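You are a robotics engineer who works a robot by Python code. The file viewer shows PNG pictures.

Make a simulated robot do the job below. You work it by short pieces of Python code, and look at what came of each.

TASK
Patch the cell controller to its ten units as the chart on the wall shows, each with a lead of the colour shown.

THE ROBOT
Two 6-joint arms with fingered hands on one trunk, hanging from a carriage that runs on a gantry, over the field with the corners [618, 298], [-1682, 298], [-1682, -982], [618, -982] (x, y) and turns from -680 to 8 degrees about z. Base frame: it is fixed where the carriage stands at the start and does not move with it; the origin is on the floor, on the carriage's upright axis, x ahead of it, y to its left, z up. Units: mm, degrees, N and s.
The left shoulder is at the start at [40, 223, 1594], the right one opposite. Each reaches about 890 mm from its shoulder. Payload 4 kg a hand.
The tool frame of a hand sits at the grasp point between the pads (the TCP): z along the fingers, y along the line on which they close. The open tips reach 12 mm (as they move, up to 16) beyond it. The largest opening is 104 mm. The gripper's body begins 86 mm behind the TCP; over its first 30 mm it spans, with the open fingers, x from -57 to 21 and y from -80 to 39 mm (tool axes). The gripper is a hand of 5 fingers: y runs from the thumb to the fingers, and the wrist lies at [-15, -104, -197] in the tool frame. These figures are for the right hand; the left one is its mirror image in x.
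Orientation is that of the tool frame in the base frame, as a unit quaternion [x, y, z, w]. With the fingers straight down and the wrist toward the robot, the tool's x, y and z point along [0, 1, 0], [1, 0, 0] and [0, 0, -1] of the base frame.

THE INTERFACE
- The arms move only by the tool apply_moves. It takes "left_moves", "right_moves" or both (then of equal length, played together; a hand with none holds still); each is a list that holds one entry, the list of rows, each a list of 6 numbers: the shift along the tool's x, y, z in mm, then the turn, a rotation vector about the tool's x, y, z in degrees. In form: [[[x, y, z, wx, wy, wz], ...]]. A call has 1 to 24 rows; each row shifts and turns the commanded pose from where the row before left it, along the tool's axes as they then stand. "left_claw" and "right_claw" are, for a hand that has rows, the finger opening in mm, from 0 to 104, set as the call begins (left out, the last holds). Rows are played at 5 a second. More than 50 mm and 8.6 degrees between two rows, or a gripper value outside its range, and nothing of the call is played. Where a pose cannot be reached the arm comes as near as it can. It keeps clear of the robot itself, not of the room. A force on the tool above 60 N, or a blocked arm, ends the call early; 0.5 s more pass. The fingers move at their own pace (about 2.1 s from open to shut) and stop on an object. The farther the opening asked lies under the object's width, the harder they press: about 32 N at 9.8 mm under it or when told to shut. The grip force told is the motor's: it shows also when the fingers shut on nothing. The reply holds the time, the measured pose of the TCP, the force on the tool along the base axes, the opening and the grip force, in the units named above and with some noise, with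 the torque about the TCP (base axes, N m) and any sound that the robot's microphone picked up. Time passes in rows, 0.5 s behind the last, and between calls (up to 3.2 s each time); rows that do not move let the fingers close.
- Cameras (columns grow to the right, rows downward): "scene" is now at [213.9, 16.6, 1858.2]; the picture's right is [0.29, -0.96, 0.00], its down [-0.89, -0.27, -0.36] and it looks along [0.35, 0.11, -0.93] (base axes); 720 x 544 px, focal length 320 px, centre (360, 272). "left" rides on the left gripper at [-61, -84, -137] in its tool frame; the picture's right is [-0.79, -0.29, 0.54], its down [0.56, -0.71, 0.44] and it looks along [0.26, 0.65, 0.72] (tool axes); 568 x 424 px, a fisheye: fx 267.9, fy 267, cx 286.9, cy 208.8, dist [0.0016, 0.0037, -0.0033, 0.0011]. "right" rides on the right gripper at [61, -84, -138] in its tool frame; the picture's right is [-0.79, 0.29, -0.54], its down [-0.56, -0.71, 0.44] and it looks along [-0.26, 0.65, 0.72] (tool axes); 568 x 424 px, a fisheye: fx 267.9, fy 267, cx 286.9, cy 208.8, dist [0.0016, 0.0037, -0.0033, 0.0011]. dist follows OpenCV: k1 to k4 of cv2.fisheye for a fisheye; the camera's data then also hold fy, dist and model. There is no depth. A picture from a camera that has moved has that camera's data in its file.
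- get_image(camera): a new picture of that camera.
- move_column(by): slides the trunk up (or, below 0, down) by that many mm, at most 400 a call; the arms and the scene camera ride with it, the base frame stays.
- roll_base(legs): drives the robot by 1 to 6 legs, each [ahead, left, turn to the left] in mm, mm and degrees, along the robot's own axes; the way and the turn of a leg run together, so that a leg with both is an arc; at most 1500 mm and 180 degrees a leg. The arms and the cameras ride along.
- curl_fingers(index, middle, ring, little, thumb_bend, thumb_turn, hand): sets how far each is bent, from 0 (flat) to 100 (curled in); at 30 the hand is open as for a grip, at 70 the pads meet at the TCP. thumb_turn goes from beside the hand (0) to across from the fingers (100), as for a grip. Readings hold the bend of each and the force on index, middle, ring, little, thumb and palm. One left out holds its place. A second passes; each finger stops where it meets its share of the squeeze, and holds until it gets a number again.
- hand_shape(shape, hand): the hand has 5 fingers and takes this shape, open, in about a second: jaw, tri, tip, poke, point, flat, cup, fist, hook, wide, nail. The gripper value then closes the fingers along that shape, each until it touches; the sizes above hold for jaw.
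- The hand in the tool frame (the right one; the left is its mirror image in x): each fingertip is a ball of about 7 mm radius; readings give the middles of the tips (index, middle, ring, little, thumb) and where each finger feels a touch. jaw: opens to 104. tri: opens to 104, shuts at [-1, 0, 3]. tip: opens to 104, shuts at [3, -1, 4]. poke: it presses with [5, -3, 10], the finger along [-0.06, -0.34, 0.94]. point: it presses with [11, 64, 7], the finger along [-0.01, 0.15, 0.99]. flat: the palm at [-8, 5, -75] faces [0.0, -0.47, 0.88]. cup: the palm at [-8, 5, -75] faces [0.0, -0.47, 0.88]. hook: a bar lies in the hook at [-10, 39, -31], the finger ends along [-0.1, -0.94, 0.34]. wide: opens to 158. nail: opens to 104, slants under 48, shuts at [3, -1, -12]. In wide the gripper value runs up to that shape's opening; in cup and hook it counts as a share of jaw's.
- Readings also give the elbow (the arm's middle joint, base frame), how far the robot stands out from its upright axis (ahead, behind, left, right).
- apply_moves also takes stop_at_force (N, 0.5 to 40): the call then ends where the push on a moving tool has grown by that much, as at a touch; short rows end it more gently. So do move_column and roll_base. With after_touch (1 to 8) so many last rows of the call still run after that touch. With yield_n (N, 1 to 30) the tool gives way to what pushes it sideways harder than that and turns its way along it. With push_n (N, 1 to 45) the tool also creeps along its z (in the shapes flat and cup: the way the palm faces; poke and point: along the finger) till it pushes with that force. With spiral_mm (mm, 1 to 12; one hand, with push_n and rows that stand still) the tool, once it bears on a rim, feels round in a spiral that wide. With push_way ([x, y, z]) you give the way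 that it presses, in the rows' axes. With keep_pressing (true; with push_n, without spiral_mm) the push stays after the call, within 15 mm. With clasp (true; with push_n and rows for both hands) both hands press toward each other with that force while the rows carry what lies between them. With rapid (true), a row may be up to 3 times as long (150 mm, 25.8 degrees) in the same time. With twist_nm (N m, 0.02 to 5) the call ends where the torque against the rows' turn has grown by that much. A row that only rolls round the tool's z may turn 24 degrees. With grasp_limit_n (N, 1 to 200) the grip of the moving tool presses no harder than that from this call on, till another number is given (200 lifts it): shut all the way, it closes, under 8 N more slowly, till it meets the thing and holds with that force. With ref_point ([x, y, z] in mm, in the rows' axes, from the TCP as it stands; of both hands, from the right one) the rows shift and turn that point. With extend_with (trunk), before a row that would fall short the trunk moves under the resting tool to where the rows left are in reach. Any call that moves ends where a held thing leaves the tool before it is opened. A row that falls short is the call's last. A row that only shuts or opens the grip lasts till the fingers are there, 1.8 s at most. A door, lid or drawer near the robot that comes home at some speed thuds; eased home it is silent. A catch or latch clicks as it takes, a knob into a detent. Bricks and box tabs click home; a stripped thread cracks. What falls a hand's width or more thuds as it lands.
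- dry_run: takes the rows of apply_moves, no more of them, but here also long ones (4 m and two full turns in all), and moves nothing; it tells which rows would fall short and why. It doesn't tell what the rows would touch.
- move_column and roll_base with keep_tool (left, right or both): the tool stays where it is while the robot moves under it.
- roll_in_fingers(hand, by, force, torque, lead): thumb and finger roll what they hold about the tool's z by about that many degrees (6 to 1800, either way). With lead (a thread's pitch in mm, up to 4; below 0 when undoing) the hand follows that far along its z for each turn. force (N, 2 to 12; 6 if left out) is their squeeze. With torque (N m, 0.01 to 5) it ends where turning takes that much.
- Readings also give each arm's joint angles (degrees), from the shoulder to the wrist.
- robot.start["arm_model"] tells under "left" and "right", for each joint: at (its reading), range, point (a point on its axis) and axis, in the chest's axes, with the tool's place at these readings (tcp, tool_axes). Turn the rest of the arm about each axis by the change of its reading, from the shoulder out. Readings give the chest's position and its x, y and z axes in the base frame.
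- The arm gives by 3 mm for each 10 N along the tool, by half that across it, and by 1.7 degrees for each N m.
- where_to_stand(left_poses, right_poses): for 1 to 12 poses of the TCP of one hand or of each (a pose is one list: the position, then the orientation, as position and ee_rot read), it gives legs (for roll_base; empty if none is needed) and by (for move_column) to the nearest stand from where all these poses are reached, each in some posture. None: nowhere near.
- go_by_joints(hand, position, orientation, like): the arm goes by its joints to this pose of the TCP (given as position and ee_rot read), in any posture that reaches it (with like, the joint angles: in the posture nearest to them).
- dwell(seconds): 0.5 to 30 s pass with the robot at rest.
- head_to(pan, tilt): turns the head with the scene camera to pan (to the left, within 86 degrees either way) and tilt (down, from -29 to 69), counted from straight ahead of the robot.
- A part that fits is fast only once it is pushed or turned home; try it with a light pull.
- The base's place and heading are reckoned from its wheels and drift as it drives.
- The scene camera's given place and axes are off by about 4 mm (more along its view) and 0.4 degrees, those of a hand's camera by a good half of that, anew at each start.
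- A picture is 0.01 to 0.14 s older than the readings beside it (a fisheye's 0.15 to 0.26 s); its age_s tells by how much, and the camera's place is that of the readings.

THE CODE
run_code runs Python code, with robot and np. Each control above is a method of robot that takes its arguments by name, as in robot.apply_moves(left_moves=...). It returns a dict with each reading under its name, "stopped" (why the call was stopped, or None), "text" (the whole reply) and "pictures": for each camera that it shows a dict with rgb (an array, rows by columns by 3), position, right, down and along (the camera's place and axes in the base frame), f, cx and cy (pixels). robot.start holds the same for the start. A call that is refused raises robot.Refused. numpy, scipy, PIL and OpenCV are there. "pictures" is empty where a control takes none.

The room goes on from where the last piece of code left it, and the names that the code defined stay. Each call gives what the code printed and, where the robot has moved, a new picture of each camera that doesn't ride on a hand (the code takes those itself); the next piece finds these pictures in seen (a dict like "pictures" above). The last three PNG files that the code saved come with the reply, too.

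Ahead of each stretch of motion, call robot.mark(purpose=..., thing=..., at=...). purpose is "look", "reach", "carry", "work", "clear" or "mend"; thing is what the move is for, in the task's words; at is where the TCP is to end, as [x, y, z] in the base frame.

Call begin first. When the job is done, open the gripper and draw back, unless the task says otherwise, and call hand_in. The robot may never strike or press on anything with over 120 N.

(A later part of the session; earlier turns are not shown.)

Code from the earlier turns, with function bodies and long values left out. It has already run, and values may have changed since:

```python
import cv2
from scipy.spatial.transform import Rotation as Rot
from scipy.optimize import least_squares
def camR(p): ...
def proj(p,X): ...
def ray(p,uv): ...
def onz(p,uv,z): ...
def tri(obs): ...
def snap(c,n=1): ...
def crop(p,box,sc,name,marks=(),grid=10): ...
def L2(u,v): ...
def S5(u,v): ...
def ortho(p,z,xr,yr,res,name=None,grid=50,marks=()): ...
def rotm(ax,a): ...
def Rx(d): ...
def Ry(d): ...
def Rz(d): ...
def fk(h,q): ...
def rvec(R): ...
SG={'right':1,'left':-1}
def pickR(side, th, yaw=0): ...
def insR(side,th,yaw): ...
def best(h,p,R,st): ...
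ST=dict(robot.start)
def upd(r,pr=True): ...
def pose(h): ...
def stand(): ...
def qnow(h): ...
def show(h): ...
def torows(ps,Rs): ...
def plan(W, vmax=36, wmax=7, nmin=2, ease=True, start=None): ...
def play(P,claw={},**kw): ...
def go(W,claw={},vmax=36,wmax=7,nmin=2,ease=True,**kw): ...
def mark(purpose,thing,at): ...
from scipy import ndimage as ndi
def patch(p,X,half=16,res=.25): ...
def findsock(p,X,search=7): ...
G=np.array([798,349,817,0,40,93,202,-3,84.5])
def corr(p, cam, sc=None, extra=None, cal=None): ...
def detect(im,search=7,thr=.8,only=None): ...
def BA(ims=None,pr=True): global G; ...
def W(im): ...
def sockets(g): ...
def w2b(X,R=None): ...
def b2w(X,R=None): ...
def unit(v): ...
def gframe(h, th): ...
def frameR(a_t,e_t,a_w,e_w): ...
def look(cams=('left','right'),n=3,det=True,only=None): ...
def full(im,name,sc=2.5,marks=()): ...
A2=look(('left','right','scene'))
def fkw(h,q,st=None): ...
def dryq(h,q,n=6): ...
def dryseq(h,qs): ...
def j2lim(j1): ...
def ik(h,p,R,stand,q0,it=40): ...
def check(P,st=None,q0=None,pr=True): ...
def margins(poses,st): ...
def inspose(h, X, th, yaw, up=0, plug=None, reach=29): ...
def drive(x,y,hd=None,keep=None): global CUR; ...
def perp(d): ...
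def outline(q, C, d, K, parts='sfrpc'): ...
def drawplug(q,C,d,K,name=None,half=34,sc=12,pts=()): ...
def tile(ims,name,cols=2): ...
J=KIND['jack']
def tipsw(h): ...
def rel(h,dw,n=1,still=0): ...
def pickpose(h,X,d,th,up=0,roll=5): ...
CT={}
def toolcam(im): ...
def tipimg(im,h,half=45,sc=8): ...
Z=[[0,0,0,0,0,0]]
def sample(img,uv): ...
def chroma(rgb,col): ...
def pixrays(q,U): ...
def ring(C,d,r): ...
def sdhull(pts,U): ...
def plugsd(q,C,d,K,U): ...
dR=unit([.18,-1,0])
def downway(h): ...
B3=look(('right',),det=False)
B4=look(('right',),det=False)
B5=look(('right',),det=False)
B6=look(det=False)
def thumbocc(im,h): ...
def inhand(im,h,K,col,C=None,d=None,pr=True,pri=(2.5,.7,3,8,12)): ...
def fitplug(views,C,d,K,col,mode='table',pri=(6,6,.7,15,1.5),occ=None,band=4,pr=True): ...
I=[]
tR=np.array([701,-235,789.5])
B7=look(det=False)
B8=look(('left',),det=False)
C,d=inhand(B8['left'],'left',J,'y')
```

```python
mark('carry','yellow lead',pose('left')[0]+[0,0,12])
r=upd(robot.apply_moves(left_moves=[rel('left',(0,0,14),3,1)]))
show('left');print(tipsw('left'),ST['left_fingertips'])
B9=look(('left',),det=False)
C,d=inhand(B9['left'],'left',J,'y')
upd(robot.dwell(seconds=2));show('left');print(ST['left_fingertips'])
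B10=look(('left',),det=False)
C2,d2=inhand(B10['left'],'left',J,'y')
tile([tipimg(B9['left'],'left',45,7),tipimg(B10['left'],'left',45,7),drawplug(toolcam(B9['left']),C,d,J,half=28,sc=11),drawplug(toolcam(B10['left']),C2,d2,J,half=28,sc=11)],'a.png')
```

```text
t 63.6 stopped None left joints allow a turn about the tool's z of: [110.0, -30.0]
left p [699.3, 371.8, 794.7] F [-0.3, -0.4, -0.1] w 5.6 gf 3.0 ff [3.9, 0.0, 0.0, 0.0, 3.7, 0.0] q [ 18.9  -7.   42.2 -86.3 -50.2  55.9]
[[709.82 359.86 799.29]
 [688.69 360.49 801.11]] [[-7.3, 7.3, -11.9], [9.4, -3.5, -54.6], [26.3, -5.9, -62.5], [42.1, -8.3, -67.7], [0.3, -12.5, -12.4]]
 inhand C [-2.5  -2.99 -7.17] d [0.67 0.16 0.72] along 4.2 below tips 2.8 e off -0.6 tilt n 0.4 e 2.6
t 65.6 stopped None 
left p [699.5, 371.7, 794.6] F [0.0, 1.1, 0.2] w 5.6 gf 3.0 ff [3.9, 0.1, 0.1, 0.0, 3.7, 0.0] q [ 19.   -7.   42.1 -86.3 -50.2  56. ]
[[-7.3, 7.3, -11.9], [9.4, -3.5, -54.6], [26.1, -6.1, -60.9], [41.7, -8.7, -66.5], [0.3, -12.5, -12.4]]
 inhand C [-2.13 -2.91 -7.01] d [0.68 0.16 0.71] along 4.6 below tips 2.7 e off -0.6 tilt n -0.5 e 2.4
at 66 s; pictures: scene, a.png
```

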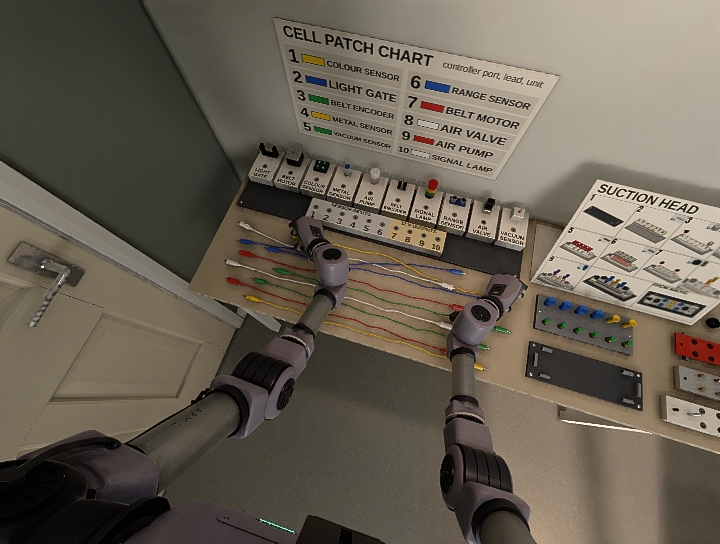

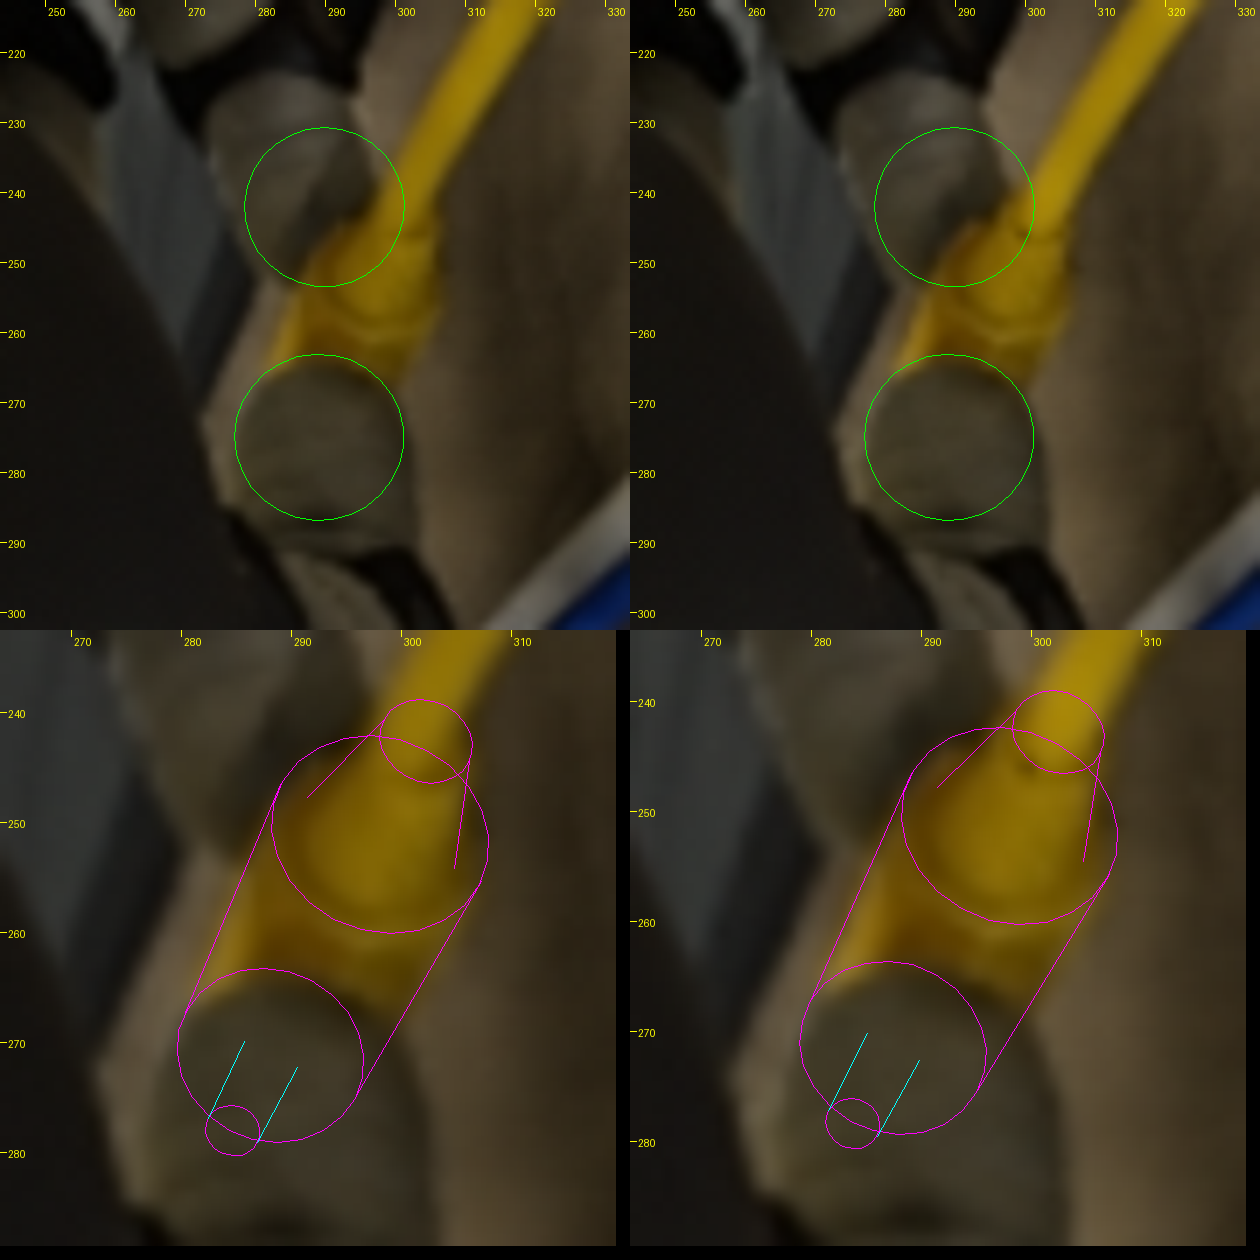

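```python
mark('mend','yellow lead',pose('right')[0]-[0,0,3])
r=upd(robot.apply_moves(right_moves=[Z*7],push_n=5,push_way=downway('right')))
show('right');print(tipsw('right'),ST['right_ft_torque'],ST['right_fingertips'])
r=upd(robot.apply_moves(right_moves=[Z*7],right_claw=0,grasp_limit_n=5,push_n=5,push_way=downway('right')))
show('right');print(tipsw('right'),ST['right_ft_torque'],ST['right_fingertips'])
mark('carry','yellow lead',pose('right')[0]+[0,0,12])
r=upd(robot.apply_moves(right_moves=[rel('right',(0,0,14),3,1)]))
show('right');show('left');print(tipsw('right'),ST['right_fingertips'])
B11=look(det=False)
C,d=inhand(B11['left'],'left',J,'y');C2,d2=inhand(B11['right'],'right',J,'y')
tile([tipimg(B11['left'],'left',45,7),tipimg(B11['right'],'right',45,7),drawplug(toolcam(B11['left']),C,d,J,half=28,sc=11),drawplug(toolcam(B11['right']),C2,d2,J,half=28,sc=11)],'a.png')
```

```text
t 67.7 stopped None right joints allow a turn about the tool's z of: [40.0, -10.0]
right p [702.9, -247.6, 782.6] F [-2.5, -0.2, 7.4] w 19.6 gf 0.1 ff [0.1, 0.0, 0.0, 0.1, 8.4, 0.1] q [ 12.7  -4.2  48.8 -90.2 -34.2  53. ]
[[ 719.06 -233.34  789.26]
 [ 684.03 -239.38  788.96]] [0.05, 0.16, -0.02] [[6.9, 16.3, -11.9], [-9.7, -4.3, -48.1], [-25.6, -6.5, -55.3], [-42.6, -9.7, -61.9], [-0.5, -18.4, -14.0]]
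t 69.6 stopped None right joints allow a turn about the tool's z of: [40.0, -10.0]
right p [704.6, -247.3, 781.7] F [0.3, 1.3, 5.2] w 7.9 gf 4.8 ff [9.5, 0.1, 0.0, 0.0, 4.1, 0.1] q [ 12.7  -4.2  48.7 -90.6 -34.1  53.6]
[[ 713.47 -232.96  786.92]
 [ 692.25 -238.73  787.98]] [0.01, 0.0, 0.01] [[7.3, 8.9, -12.3], [-9.0, -2.8, -56.5], [-26.6, -5.6, -63.2], [-41.1, -8.5, -67.3], [0.4, -12.0, -13.0]]
t 70.5 stopped None right joints allow a turn about the tool's z of: [50.0, -10.0]
right p [702.8, -245.6, 793.6] F [-0.6, 0.1, 0.0] w 7.2 gf 3.5 ff [2.3, 0.1, 0.0, 0.0, 2.4, 0.0] q [ 11.8  -4.8  52.2 -87.  -34.5  48.7]
left p [697.9, 372.2, 793.9] F [0.6, 0.3, -0.8] w 5.2 gf 2.9 ff [3.6, 0.0, 0.0, 0.0, 3.4, 0.0] q [ 19.   -7.   42.2 -86.3 -50.2  56. ]
[[ 711.71 -231.29  798.85]
 [ 690.04 -237.35  799.73]] [[7.3, 8.9, -12.3], [-9.9, -3.5, -53.5], [-27.0, -5.8, -62.0], [-42.1, -8.5, -66.6], [0.3, -12.5, -12.7]]
 inhand C [-2.25 -2.55 -6.73] d [0.67 0.16 0.73] along 4.4 below tips 2.7 e off -0.8 tilt n 0.5 e 3.1
 inhand C [ 4.26 -1.54 -9.9 ] d [-0.66  0.02  0.76] along 1.7 below tips 2.0 e off 0.6 tilt n 3.5 e -4.8
at 71 s; pictures: scene, a.png
```

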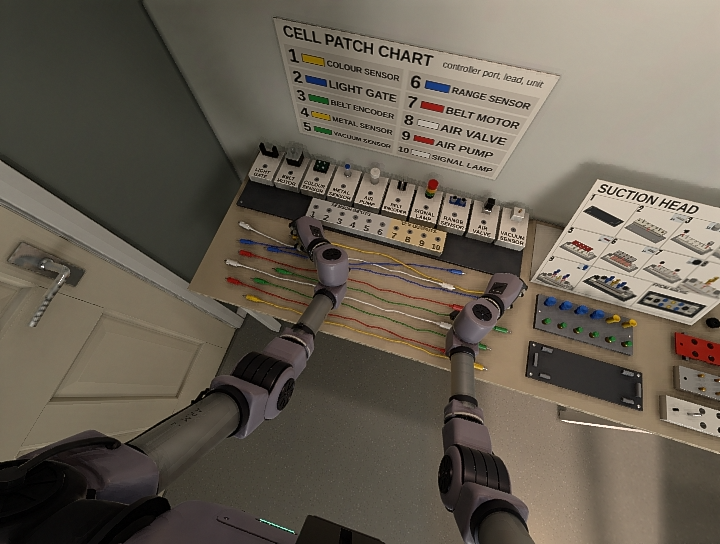

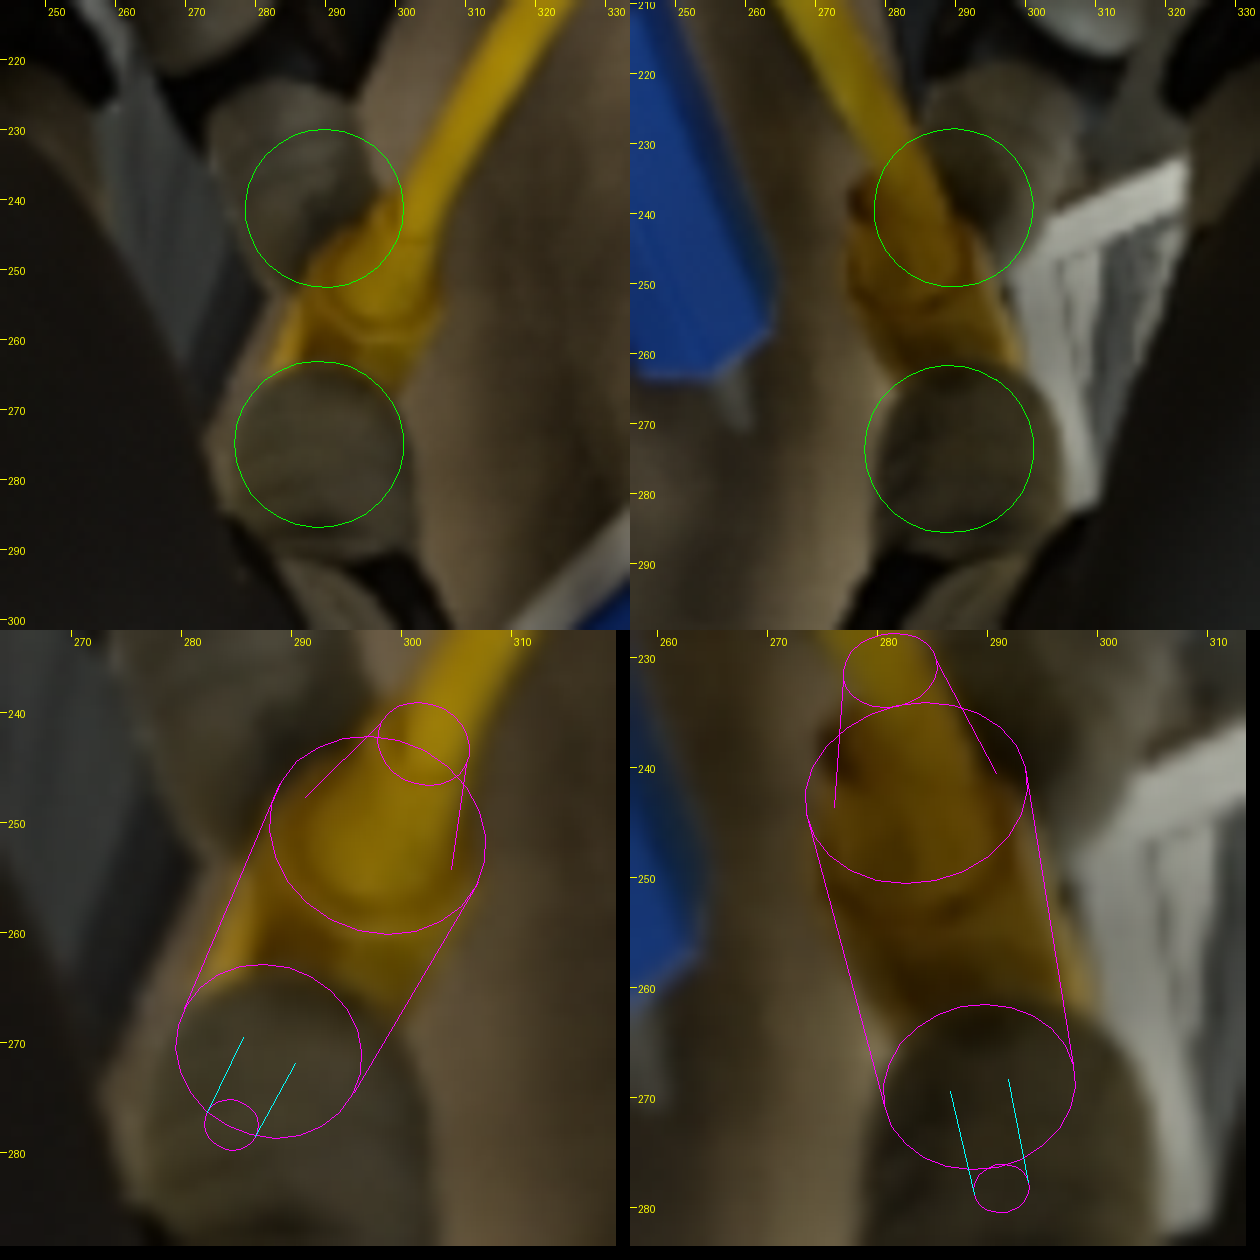

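```python
r=upd(robot.apply_moves(left_moves=[rel('left',(0,-3,8),4,3)],right_moves=[rel('right',(0,3,8),4,3)],left_claw=0,right_claw=0,grasp_limit_n=12))
show('right');show('left');print(ST['left_fingertips'],ST['right_fingertips'])
B12=look(det=False)
C,d=inhand(B12['left'],'left',J,'y');C2,d2=inhand(B12['right'],'right',J,'y')
tile([tipimg(B12['left'],'left',45,7),tipimg(B12['right'],'right',45,7),drawplug(toolcam(B12['left']),C,d,J,half=28,sc=11),drawplug(toolcam(B12['right']),C2,d2,J,half=28,sc=11)],'a.png')
```

```text
t 72.0 stopped None left joints allow a turn about the tool's z of: [110.0, -30.0] | right joints allow a turn about the tool's z of: [50.0, -10.0]
right p [703.6, -243.1, 800.7] F [0.0, -1.0, 0.1] w 7.2 gf 5.6 ff [4.1, 0.1, 0.0, 0.0, 4.1, 0.0] q [ 11.2  -5.5  54.5 -85.2 -35.   45.8]
left p [698.9, 369.1, 801.8] F [0.1, -0.6, 0.2] w 5.2 gf 5.1 ff [5.9, 0.1, 0.0, 0.0, 5.4, 0.0] q [ 18.3  -7.5  44.7 -85.2 -50.7  53.6]
[[-7.0, 8.5, -12.2], [10.5, -2.7, -56.9], [26.7, -4.2, -64.5], [43.3, -7.4, -69.1], [0.3, -12.5, -12.4]] [[7.3, 8.9, -12.3], [-9.9, -4.2, -58.1], [-26.7, -4.9, -63.8], [-43.2, -7.6, -68.3], [0.3, -12.3, -12.6]]
 inhand C [-1.32 -2.12 -5.21] d [0.65 0.15 0.74] along 6.6 below tips 3.3 e off -0.6 tilt n 2.1 e 2.4
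 inhand C [ 1.98 -0.88 -7.5 ] d [-0.7   0.01  0.71] along 4.8 below tips 2.0 e off 1.1 tilt n -0.1 e -6.0
at 72 s; pictures: scene, a.png
```

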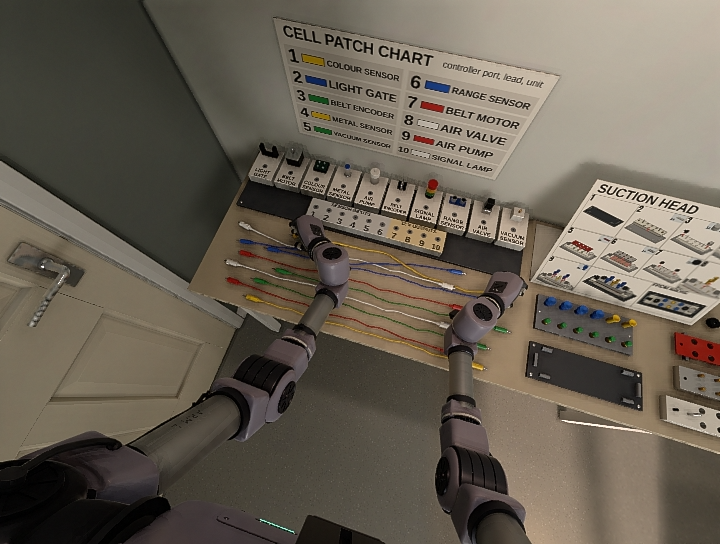

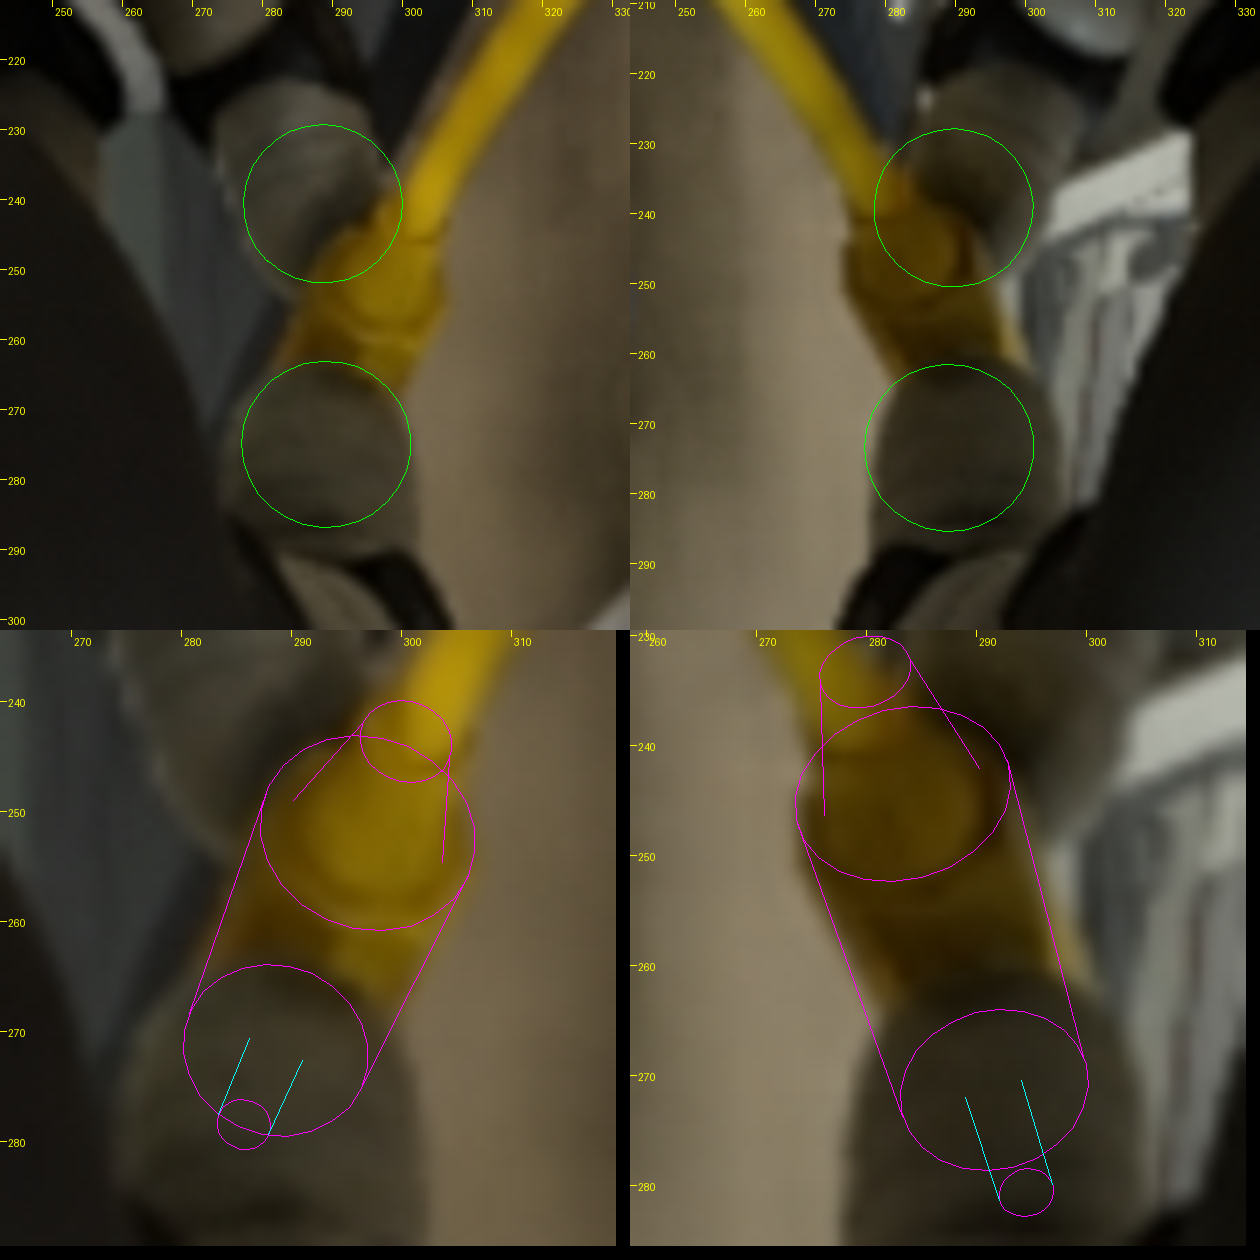

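```python
from matplotlib.path import Path as MPath
```

```text
Traceback (most recent call last):
  File "code39", line 2, in <module>
    from matplotlib.path import Path as MPath
ModuleNotFoundError: No module named 'matplotlib'
at 72 s; pictures: none, as the robot has not moved
```

```python
HPOLY=np.array([(0,170),(60,185),(200,130),(235,140),(310,230),(315,305),(255,340),(185,340),(130,375),(115,424),(0,424)],np.float32)
def camat(h,p,R):
    t,Rc=CT[h];M=R@Rc;q=dict(A2[h]['p']);q.update(position=p+R@t,right=M[:,0],down=M[:,1],along=M[:,2]);return q
def vis(h,p,R,X):
    q=camat(h,p,R);uv=proj(q,w2b(X));u=uv[0] if h=='left' else 574-uv[0]
    m=min(uv[0],568-uv[0],uv[1],424-uv[1],295-np.hypot(uv[0]-287,uv[1]-209),-cv2.pointPolygonTest(HPOLY,(float(u),float(uv[1])),True))
    return m,uv,np.linalg.norm(w2b(X)-q['position'])
PLUG={}
for h in('left','right'):
    c,a,e=gframe(h,46);PLUG[h]=(c+33*a,a)
X=sockets(G)
for st in[(130,296,1354,7.5),(160,296,1354,7.5),(190,296,1354,7.5)]:
    for yaw in(25,15,5):
        print(st,yaw,margins([('right',*inspose('right',X[0],46,yaw,u,PLUG['right'])) for u in(100,10,-14)],st))
st=(150,296,1354,7.5)
for pos in[(700,470),(720,520),(680,520),(740,480),(660,480),(760,540)]:
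  for yaw in(-10,10,30):
    p,R=inspose('left',(*pos,860),46,yaw,0,PLUG['left']);q,e,m,Pj=ik('left',p,R,st,[10,-5,70,-30,-40,20])
    print(pos,yaw,'m %.1f e %.1f'%(m,e),'elbow',Pj[2].round(),'wrist',Pj[4].round(),vis('left',p,R,X[0]+[0,0,12]))
```

```text
(130, 296, 1354, 7.5) 25 [ 9.36  1.53 -5.31]
(130, 296, 1354, 7.5) 15 [4.86 7.73 4.15]
(130, 296, 1354, 7.5) 5 [0.22 3.32 4.73]
(160, 296, 1354, 7.5) 25 [5.75 8.63 5.94]
(160, 296, 1354, 7.5) 15 [1.36 4.06 5.26]
(160, 296, 1354, 7.5) 5 [-3.22 -0.2   0.91]
(190, 296, 1354, 7.5) 25 [2.44 4.91 5.93]
(190, 296, 1354, 7.5) 15 [-1.96  0.84  1.86]
(190, 296, 1354, 7.5) 5 [-6.84 -3.49 -2.38]
(700, 470) -10 m 9.9 e 0.0 elbow [ 304.  527. 1040.] wrist [ 612.  612. 1025.] (62.40228303995859, array([356.32, 188.11]), np.float64(308.2333077082059))
(700, 470) 10 m 2.4 e 0.0 elbow [ 263.  484. 1026.] wrist [ 569.  574. 1025.] (83.60633649014065, array([392.91, 219.27]), np.float64(301.2050888914901))
(700, 470) 30 m -6.2 e 0.0 elbow [ 239.  430. 1031.] wrist [ 541.  523. 1025.] (108.23348436905428, array([420.48, 260.04]), np.float64(289.90164481270307))
(720, 520) -10 m 17.0 e 0.0 elbow [ 327.  567. 1055.] wrist [ 632.  662. 1025.] (93.02032900227972, array([397.08, 197.3 ]), np.float64(329.48982073742303))
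(720, 520) 10 m 9.9 e 0.0 elbow [ 283.  531. 1031.] wrist [ 589.  624. 1025.] (121.554340496252, array([432.46, 239.6 ]), np.float64(318.1914579478994))
(720, 520) 30 m 1.7 e 0.0 elbow [ 258.  479. 1026.] wrist [ 561.  573. 1025.] (np.float64(106.92880844603388), array([455.59, 292.36]), np.float64(302.77056610604507))
(680, 520) -10 m 16.5 e 0.0 elbow [ 286.  569. 1035.] wrist [ 592.  662. 1025.] (91.19478612338821, array([381.59, 173.51]), np.float64(348.57463984760886))
(680, 520) 10 m 10.3 e 0.0 elbow [ 244.  529. 1019.] wrist [ 549.  624. 1025.] (115.55712464582786, array([424.15, 212.04]), np.float64(339.27848549595313))
(680, 520) 30 m 1.4 e 0.0 elbow [ 221.  472. 1018.] wrist [ 521.  573. 1025.] (np.float64(111.73989869554362), array([456.26, 262.09]), np.float64(325.11199338503434))
(740, 480) -10 m 12.9 e 0.0 elbow [ 345.  538. 1062.] wrist [ 652.  622. 1025.] (70.8357745040335, array([379.17, 214.74]), np.float64(295.2833590988987))
(740, 480) 10 m 5.0 e 0.0 elbow [ 302.  499. 1040.] wrist [ 609.  584. 1025.] (95.91643945204287, array([407.57, 251.55]), np.float64(285.4314052675884))
(740, 480) 30 m -3.6 e 0.0 elbow [ 276.  450. 1037.] wrist [ 581.  533. 1025.] (109.88640910660226, array([424.57, 296.61]), np.float64(272.1458446931893))
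(660, 480) -10 m 10.7 e 0.0 elbow [ 264.  534. 1025.] wrist [ 572.  622. 1025.] (72.4029585712541, array([349.06, 163.77]), np.float64(336.2643860288378))
(660, 480) 10 m 3.9 e 0.0 elbow [ 225.  488. 1016.] wrist [ 529.  584. 1025.] (91.01766426304887, array([393.6 , 194.01]), np.float64(330.4531142717013))
(660, 480) 30 m -5.7 e 0.0 elbow [ 203.  428. 1024.] wrist [ 501.  533. 1025.] (119.27539042611139, array([429.9 , 235.38]), np.float64(319.5605511777082))
(760, 540) -10 m 11.6 e 0.0 elbow [ 375.  581. 1089.] wrist [ 672.  682. 1025.] (115.236609941845, array([424.93, 221.61]), np.float64(328.74497700324713))
(760, 540) 10 m 14.1 e 0.0 elbow [ 325.  548. 1051.] wrist [ 629.  644. 1025.] (np.float64(114.2070202040062), array([453.79, 271.92]), np.float64(314.32953058570115))
(760, 540) 30 m 5.4 e 0.0 elbow [ 297.  502. 1037.] wrist [ 601.  593. 1025.] (np.float64(76.88734052953893), array([467.  , 332.19]), np.float64(296.54443592842586))
at 72 s; pictures: none, as the robot has not moved
```

```python
def remap(pR,sfrom,sto):
    B=Rz(sto[3]-sfrom[3]);p,R=pR
    return B@(p-np.array(sfrom[:3]))+np.array(sto[:3]),B@R
def slerp(R0,R1,t): return R0@Rot.from_rotvec(t*rvec(R0.T@R1)).as_matrix()
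def liftpath(h,end,fr=((.12,.3,.1),(.45,.68,.5))):
    p0,R0=pose(h);p1,R1=end;w=[]
    for fxy,fz,fR in fr:
        w.append((np.r_[p0[:2]+fxy*(p1-p0)[:2],p0[2]+fz*(p1[2]-p0[2])],slerp(R0,R1,fR)))
    return w+[end]
st1=(150,294,stand()[2],7.3)
eR=remap(inspose('right',(785,325,975),46,18,0,PLUG['right']),st1,stand())
eL=remap(inspose('left',(785,505,975),46,12,0,PLUG['left']),st1,stand())
P=plan({'right':liftpath('right',eR),'left':liftpath('left',eL)},vmax=28,wmax=6)
ok=check(P);print(eR[0],eL[0])
for h in P:
    q=qnow(h);o=[]
    for p,R in zip(*P[h]): q,e,m,_=ik(h,p,R,stand(),q);o.append(round(m,1))
    print(o)
print(robot.dry_run(left_moves=[torows(*P['left'])],right_moves=[torows(*P['right'])])['text'])
```

```text
chk right rows 18 err 0.0 margin -3.5 dq 11 minq6 36 [ 30.35 -11.34  82.63  23.91 -76.26  20.59]
 chk left rows 18 err 0.0 margin -1.1 dq 8 minq6 51 [ 28.42  -5.06  85.35  20.5  -70.32  32.71]
[763.5   14.98 996.08] [788.18 181.   996.08]
[np.float64(5.6), np.float64(4.4), np.float64(2.2), np.float64(-0.1), np.float64(-1.8), np.float64(-3.0), np.float64(-3.5), np.float64(-3.2), np.float64(-2.4), np.float64(-1.4), np.float64(-0.5), np.float64(0.3), np.float64(1.2), np.float64(2.0), np.float64(2.6), np.float64(3.2), np.float64(3.5), np.float64(3.7), np.float64(3.8)]
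[np.float64(4.4), np.float64(3.4), np.float64(1.8), np.float64(0.3), np.float64(-0.6), np.float64(-1.1), np.float64(-1.1), np.float64(-0.6), np.float64(0.3), np.float64(1.4), np.float64(2.5), np.float64(3.7), np.float64(4.9), np.float64(6.0), np.float64(7.1), np.float64(8.1), np.float64(8.9), np.float64(9.3), np.float64(9.5)]
left hand would fall short: row 4, 5, 6, 7, 8, 9, 10, 11, 12, 13, 14, 15, 16 (row 4: the arm would meet the robot's body; short by 19.0 mm and 5.0 degrees; another posture of the arm reaches the last pose; with extend_with the robot looks for a place from which the rows are in reach)
right hand would fall short: row 4, 5, 6, 7, 8, 9, 10, 11, 12, 13, 14, 15, 16, 17 (row 4: the arm would meet the robot's body; short by 22.0 mm and 5.0 degrees; another posture of the arm reaches the last pose; with extend_with the robot looks for a place from which the rows are in reach)
left fingertips at the last pose, as now bent (base frame): [[796.0, 187.0, 1010.0], [778.0, 227.0, 1031.0], [772.0, 243.0, 1025.0], [764.0, 257.0, 1018.0], [774.0, 187.0, 1008.0]]
right fingertips at the last pose, as now bent (base frame): [[775.0, 13.0, 1007.0], [766.0, -31.0, 1030.0], [764.0, -48.0, 1023.0], [760.0, -63.0, 1016.0], [753.0, 7.0, 1005.0]]
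at 72 s; pictures: scene
```

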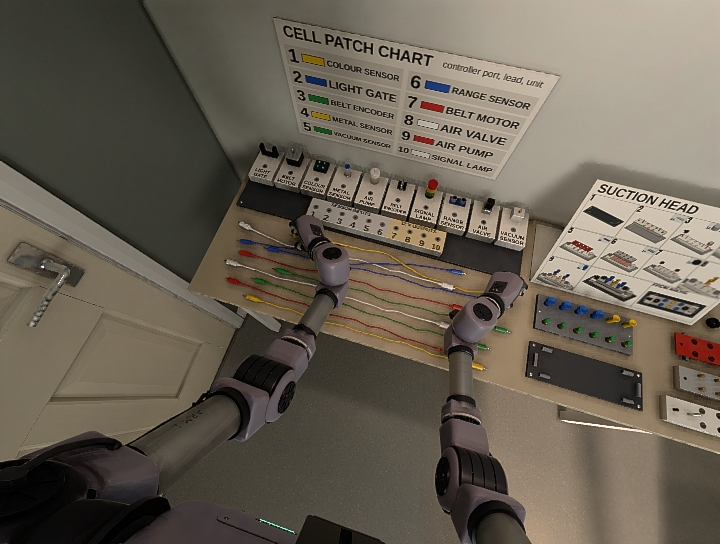

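```python
def dry(P):
    a={}
    for h,(ps,Rs) in P.items():
        ix=np.unique(np.round(np.linspace(0,len(ps)-1,min(len(ps),25))).astype(int))
        a[h+'_moves']=[torows([ps[i] for i in ix],[Rs[i] for i in ix])]
    r=robot.dry_run(**a);bad={k:v for k,v in r.items() if 'fall short' in k and v and 'row' in str(v)}
    if bad: print('DRY',bad)
    return not bad
def go(W_,claw={},vmax=36,wmax=7,nmin=2,ease=True,**kw):
    P=plan(W_,vmax,wmax,nmin,ease)
    ok=check(P)
    if not dry(P): raise RuntimeError('unreachable')
    return play(P,claw,**kw)
FR=((.07,.25,.22),(.33,.6,.6))
mark('carry','yellow lead',inspose('right',X[0],46,15,10,PLUG['right'])[0])
go({'right':liftpath('right',eR,FR),'left':liftpath('left',eL,FR)},vmax=28,wmax=6)
show('left');show('right')
C1=look(('left','right','scene'))
full(C1['left'],'a.png');full(C1['right'],'b.png');crop(C1['scene']['p'],(200,120,560,400),4,'c.png',grid=50)
```

```text
chk right rows 18 err 0.0 margin 2.9 dq 14 minq6 35 [ 30.35 -11.34  82.63  23.91 -76.26  20.59]
 chk left rows 18 err 0.0 margin 2.3 dq 10 minq6 49 [ 28.42  -5.06  85.35  20.5  -70.32  32.71]
t 76.2 stopped None left joints allow a turn about the tool's z of: [90.0, -100.0] | right joints allow a turn about the tool's z of: [20.0, -80.0]
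left p [787.5, 181.1, 995.4] F [-0.1, -0.6, -0.5] w 4.7 gf 5.1 ff [6.1, 0.0, 0.1, 0.1, 5.7, 0.0] q [ 28.2  -4.9  85.6  20.9 -70.2  32.7]
right p [762.8, 17.1, 996.1] F [-0.6, -0.1, -0.5] w 5.5 gf 5.7 ff [4.7, 0.0, 0.2, 0.0, 4.9, 0.0] q [ 30.2 -11.8  82.7  22.9 -76.3  20.9]
at 76 s; pictures: scene, a.png, b.png, c.png
```

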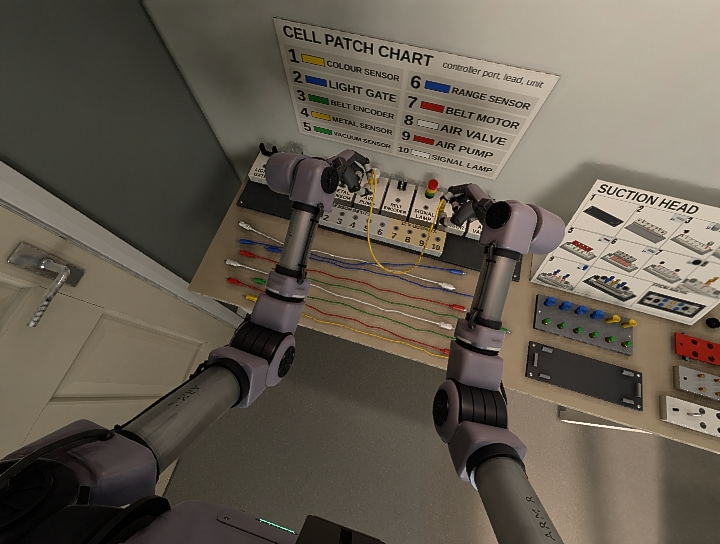

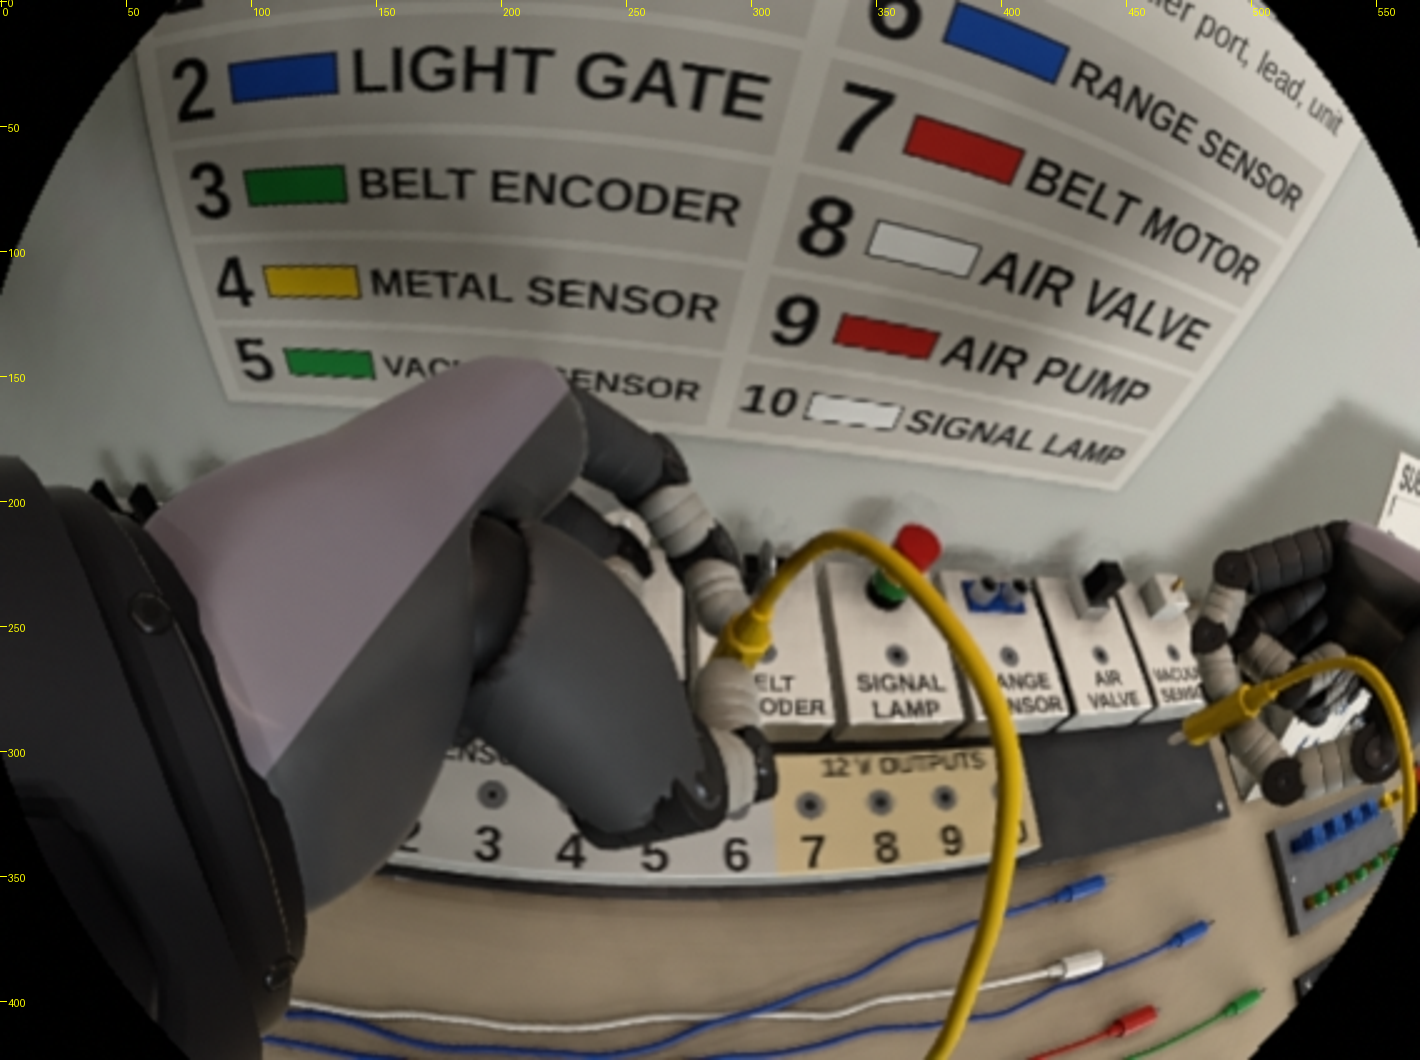

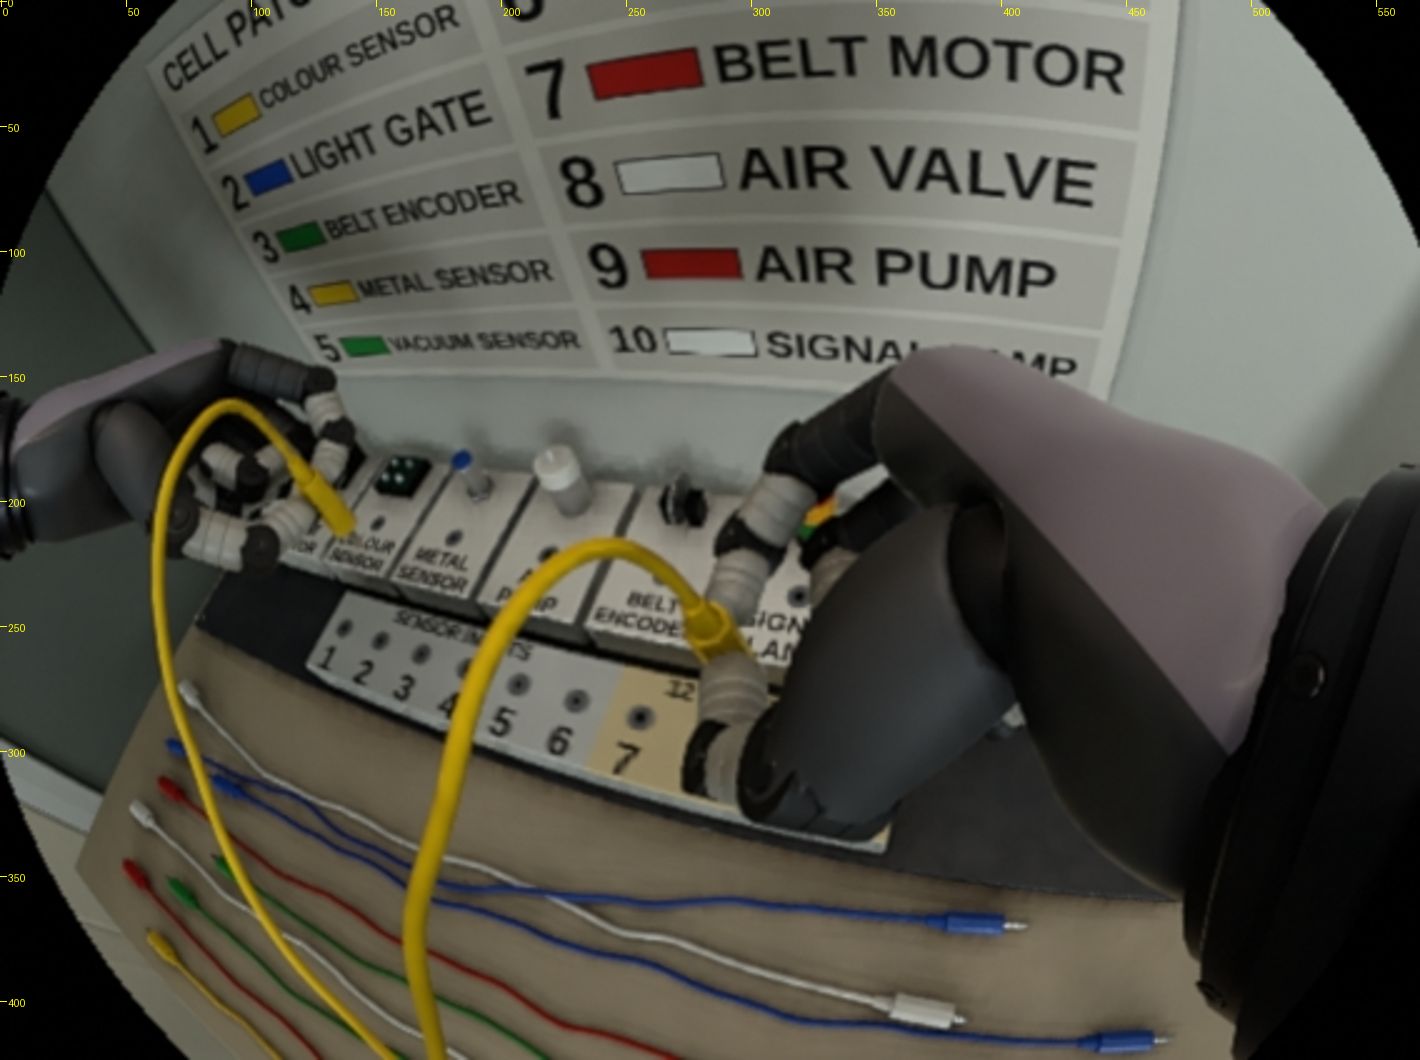

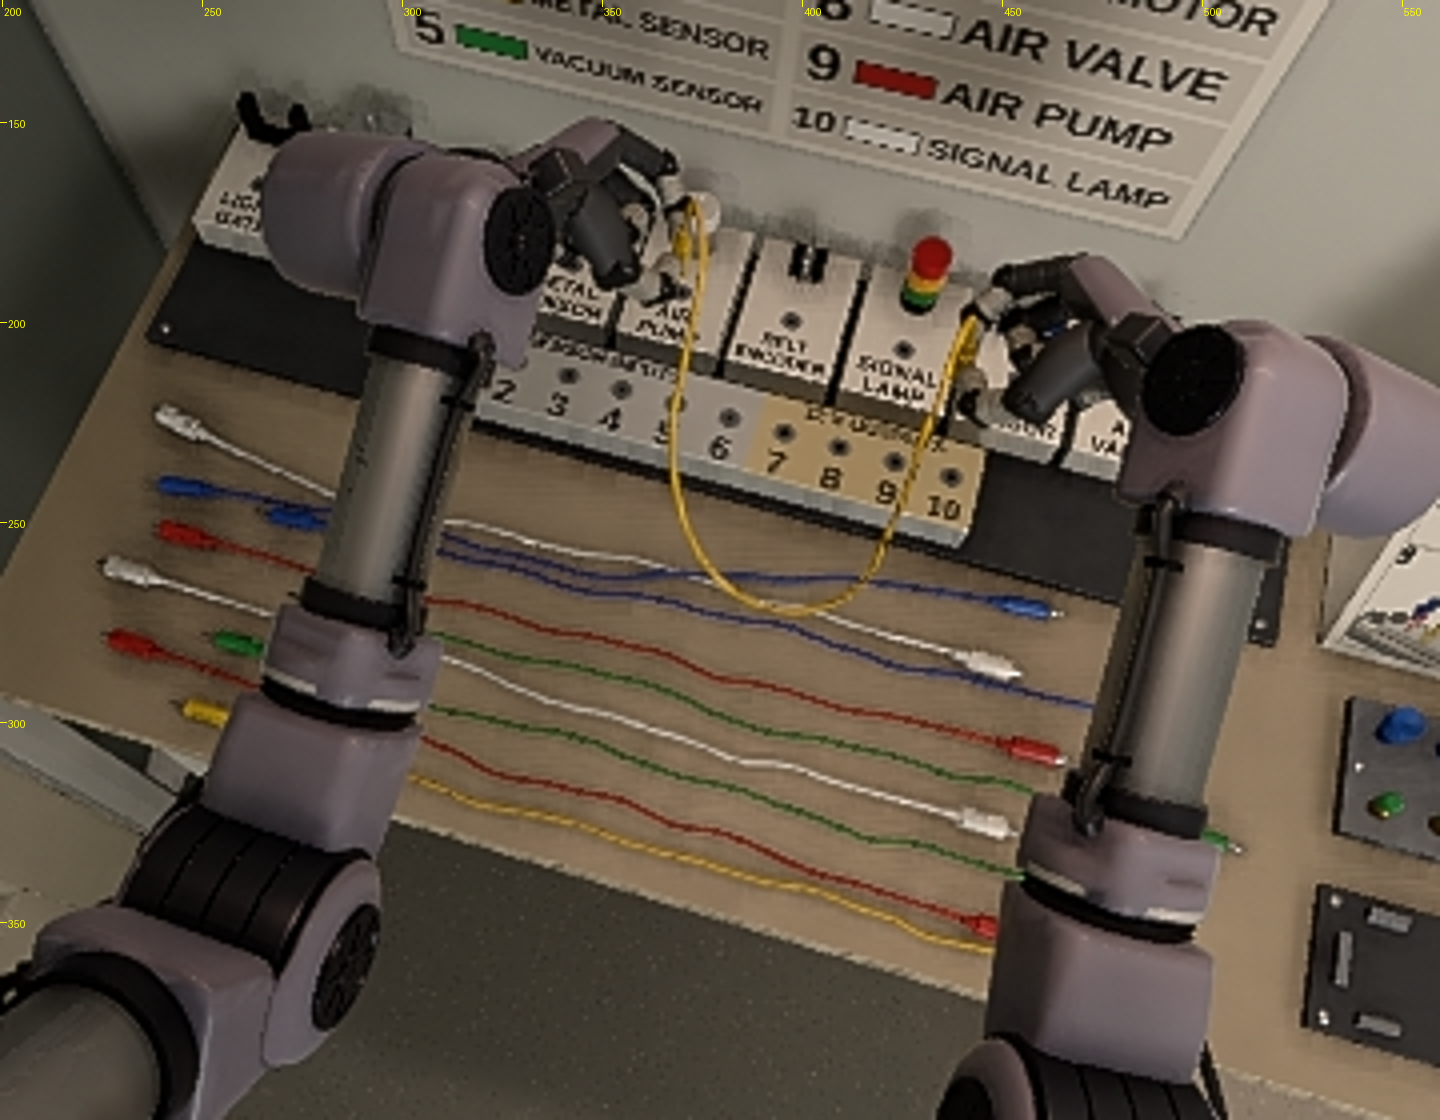

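```python
def toolW(im):
    # tool pose in the world, from the adjusted camera
    q=W(im);t=toolcam(im);R=camR(q).T@camR(t);return q['position']-R@t['position'],R
def intool(imo,imh):
    # camera imo expressed in the tool frame of the hand of imh
    p,R=toolW(imh);q=W(imo);o=dict(q)
    o.update(position=R.T@(q['position']-p),right=R.T@q['right'],down=R.T@q['down'],along=R.T@q['along']);return o
OTH={'left':'right','right':'left'}
def prune(im,tol=.6):
    q=W(im);X=sockets(G);res={k:proj(q,X[k])-uv for k,uv in im['obs'].items()}
    if len(res)>=4:
        med=np.median(list(res.values()),0)
        for k,r in res.items():
            if np.linalg.norm(r-med)>tol+.4: del im['obs'][k]
def stereo(L,h,K,col,C=None,d=None,pri=(4,1.5,3,14,14),pr=True):
    c,a,e=gframe(h,46);T=L[h]['tips'][h][[0,4]];m=T.mean(0)
    n=np.cross(a,e);n=n if n[2]>0 else -n
    C=m+3*a+2.5*n if C is None else C;d=a if d is None else d
    vo=intool(L[OTH[h]],L[h]);vs=[toolcam(L[h]),vo]
    for i in range(2): C,d=fitplug(vs,C,d,K,col,mode=e,pri=pri,occ=[thumbocc(L[h],h),None],pr=False)
    o=m-C;o-=np.dot(o,d)*d
    if pr: print(h,'C',C,'d',d,'along %.1f'%np.dot(C-m,d),'below %.1f'%(-o@n),'eoff %.1f'%(-o@e),'tilt n %.1f e %.1f'%(np.degrees(np.arcsin(d@n)),np.degrees(np.arcsin(d@e))))
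    return C,d,[drawplug(v,C,d,K,half=30,sc=11) for v in vs]
for im in C1.values(): prune(im)
BA()
I=[]
for h in('left','right'):
    C,d,ims=stereo(C1,h,J,'y');I+=ims;PLUG[h]=(C+29*d,d)
tile(I,'a.png')
```

```text
G [794.98 343.46 819.79   0.11  39.89  91.31 198.15   0.4   83.8 ] sd [   1.55    0.94    0.57    0.11 1000.      0.12    0.12 1000.   1000.  ]
scene [ 0.98  2.11 -0.69 -0.29  0.19  0.17] sd [1.5  2.09 0.94 0.13 0.09 0.08]
left [-2.58 -1.1   0.4  -0.02  0.19  0.07] sd [0.72 1.09 0.96 0.08 0.08 0.08]
right [-1.34  1.64 -0.54 -0.17 -0.15  0.09] sd [0.8  1.13 1.11 0.1  0.09 0.08]
stand 1 [ 1.48 -0.45 -0.02  0.08]
stand 2 [ 0.83  0.04 -0.    0.05]
  left 0 rms px 0.00 [0. 0. 0. 0. 0. 0.]
  left 0 rms px 0.00 [0. 0. 0. 0. 0. 0.]
  right 0 rms px 0.00 [0. 0. 0. 0. 0. 0.]
  left 0 rms px 0.00 [0. 0. 0. 0. 0. 0.]
  right 0 rms px 0.00 [0. 0. 0. 0. 0. 0.]
  left 8 rms px 0.07 [-0.01 -0.09  0.08  0.   -0.03  0.06]
  right 9 rms px 0.12 [-0.12  0.11 -0.16 -0.05 -0.06 -0.02]
  scene 9 rms px 0.04 [ 0.03 -0.01  0.01  0.01  0.02 -0.01]
left C [ 0.19 -1.11 -2.94] d [0.74 0.14 0.66] along 8.9 below 4.5 eoff 1.2 tilt n -4.8 e 0.9
right C [ 2.37 -3.46 -9.06] d [-0.71  0.2   0.67] along 2.8 below 1.5 eoff -2.1 tilt n -3.5 e 4.8
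at 76 s; pictures: a.png
```

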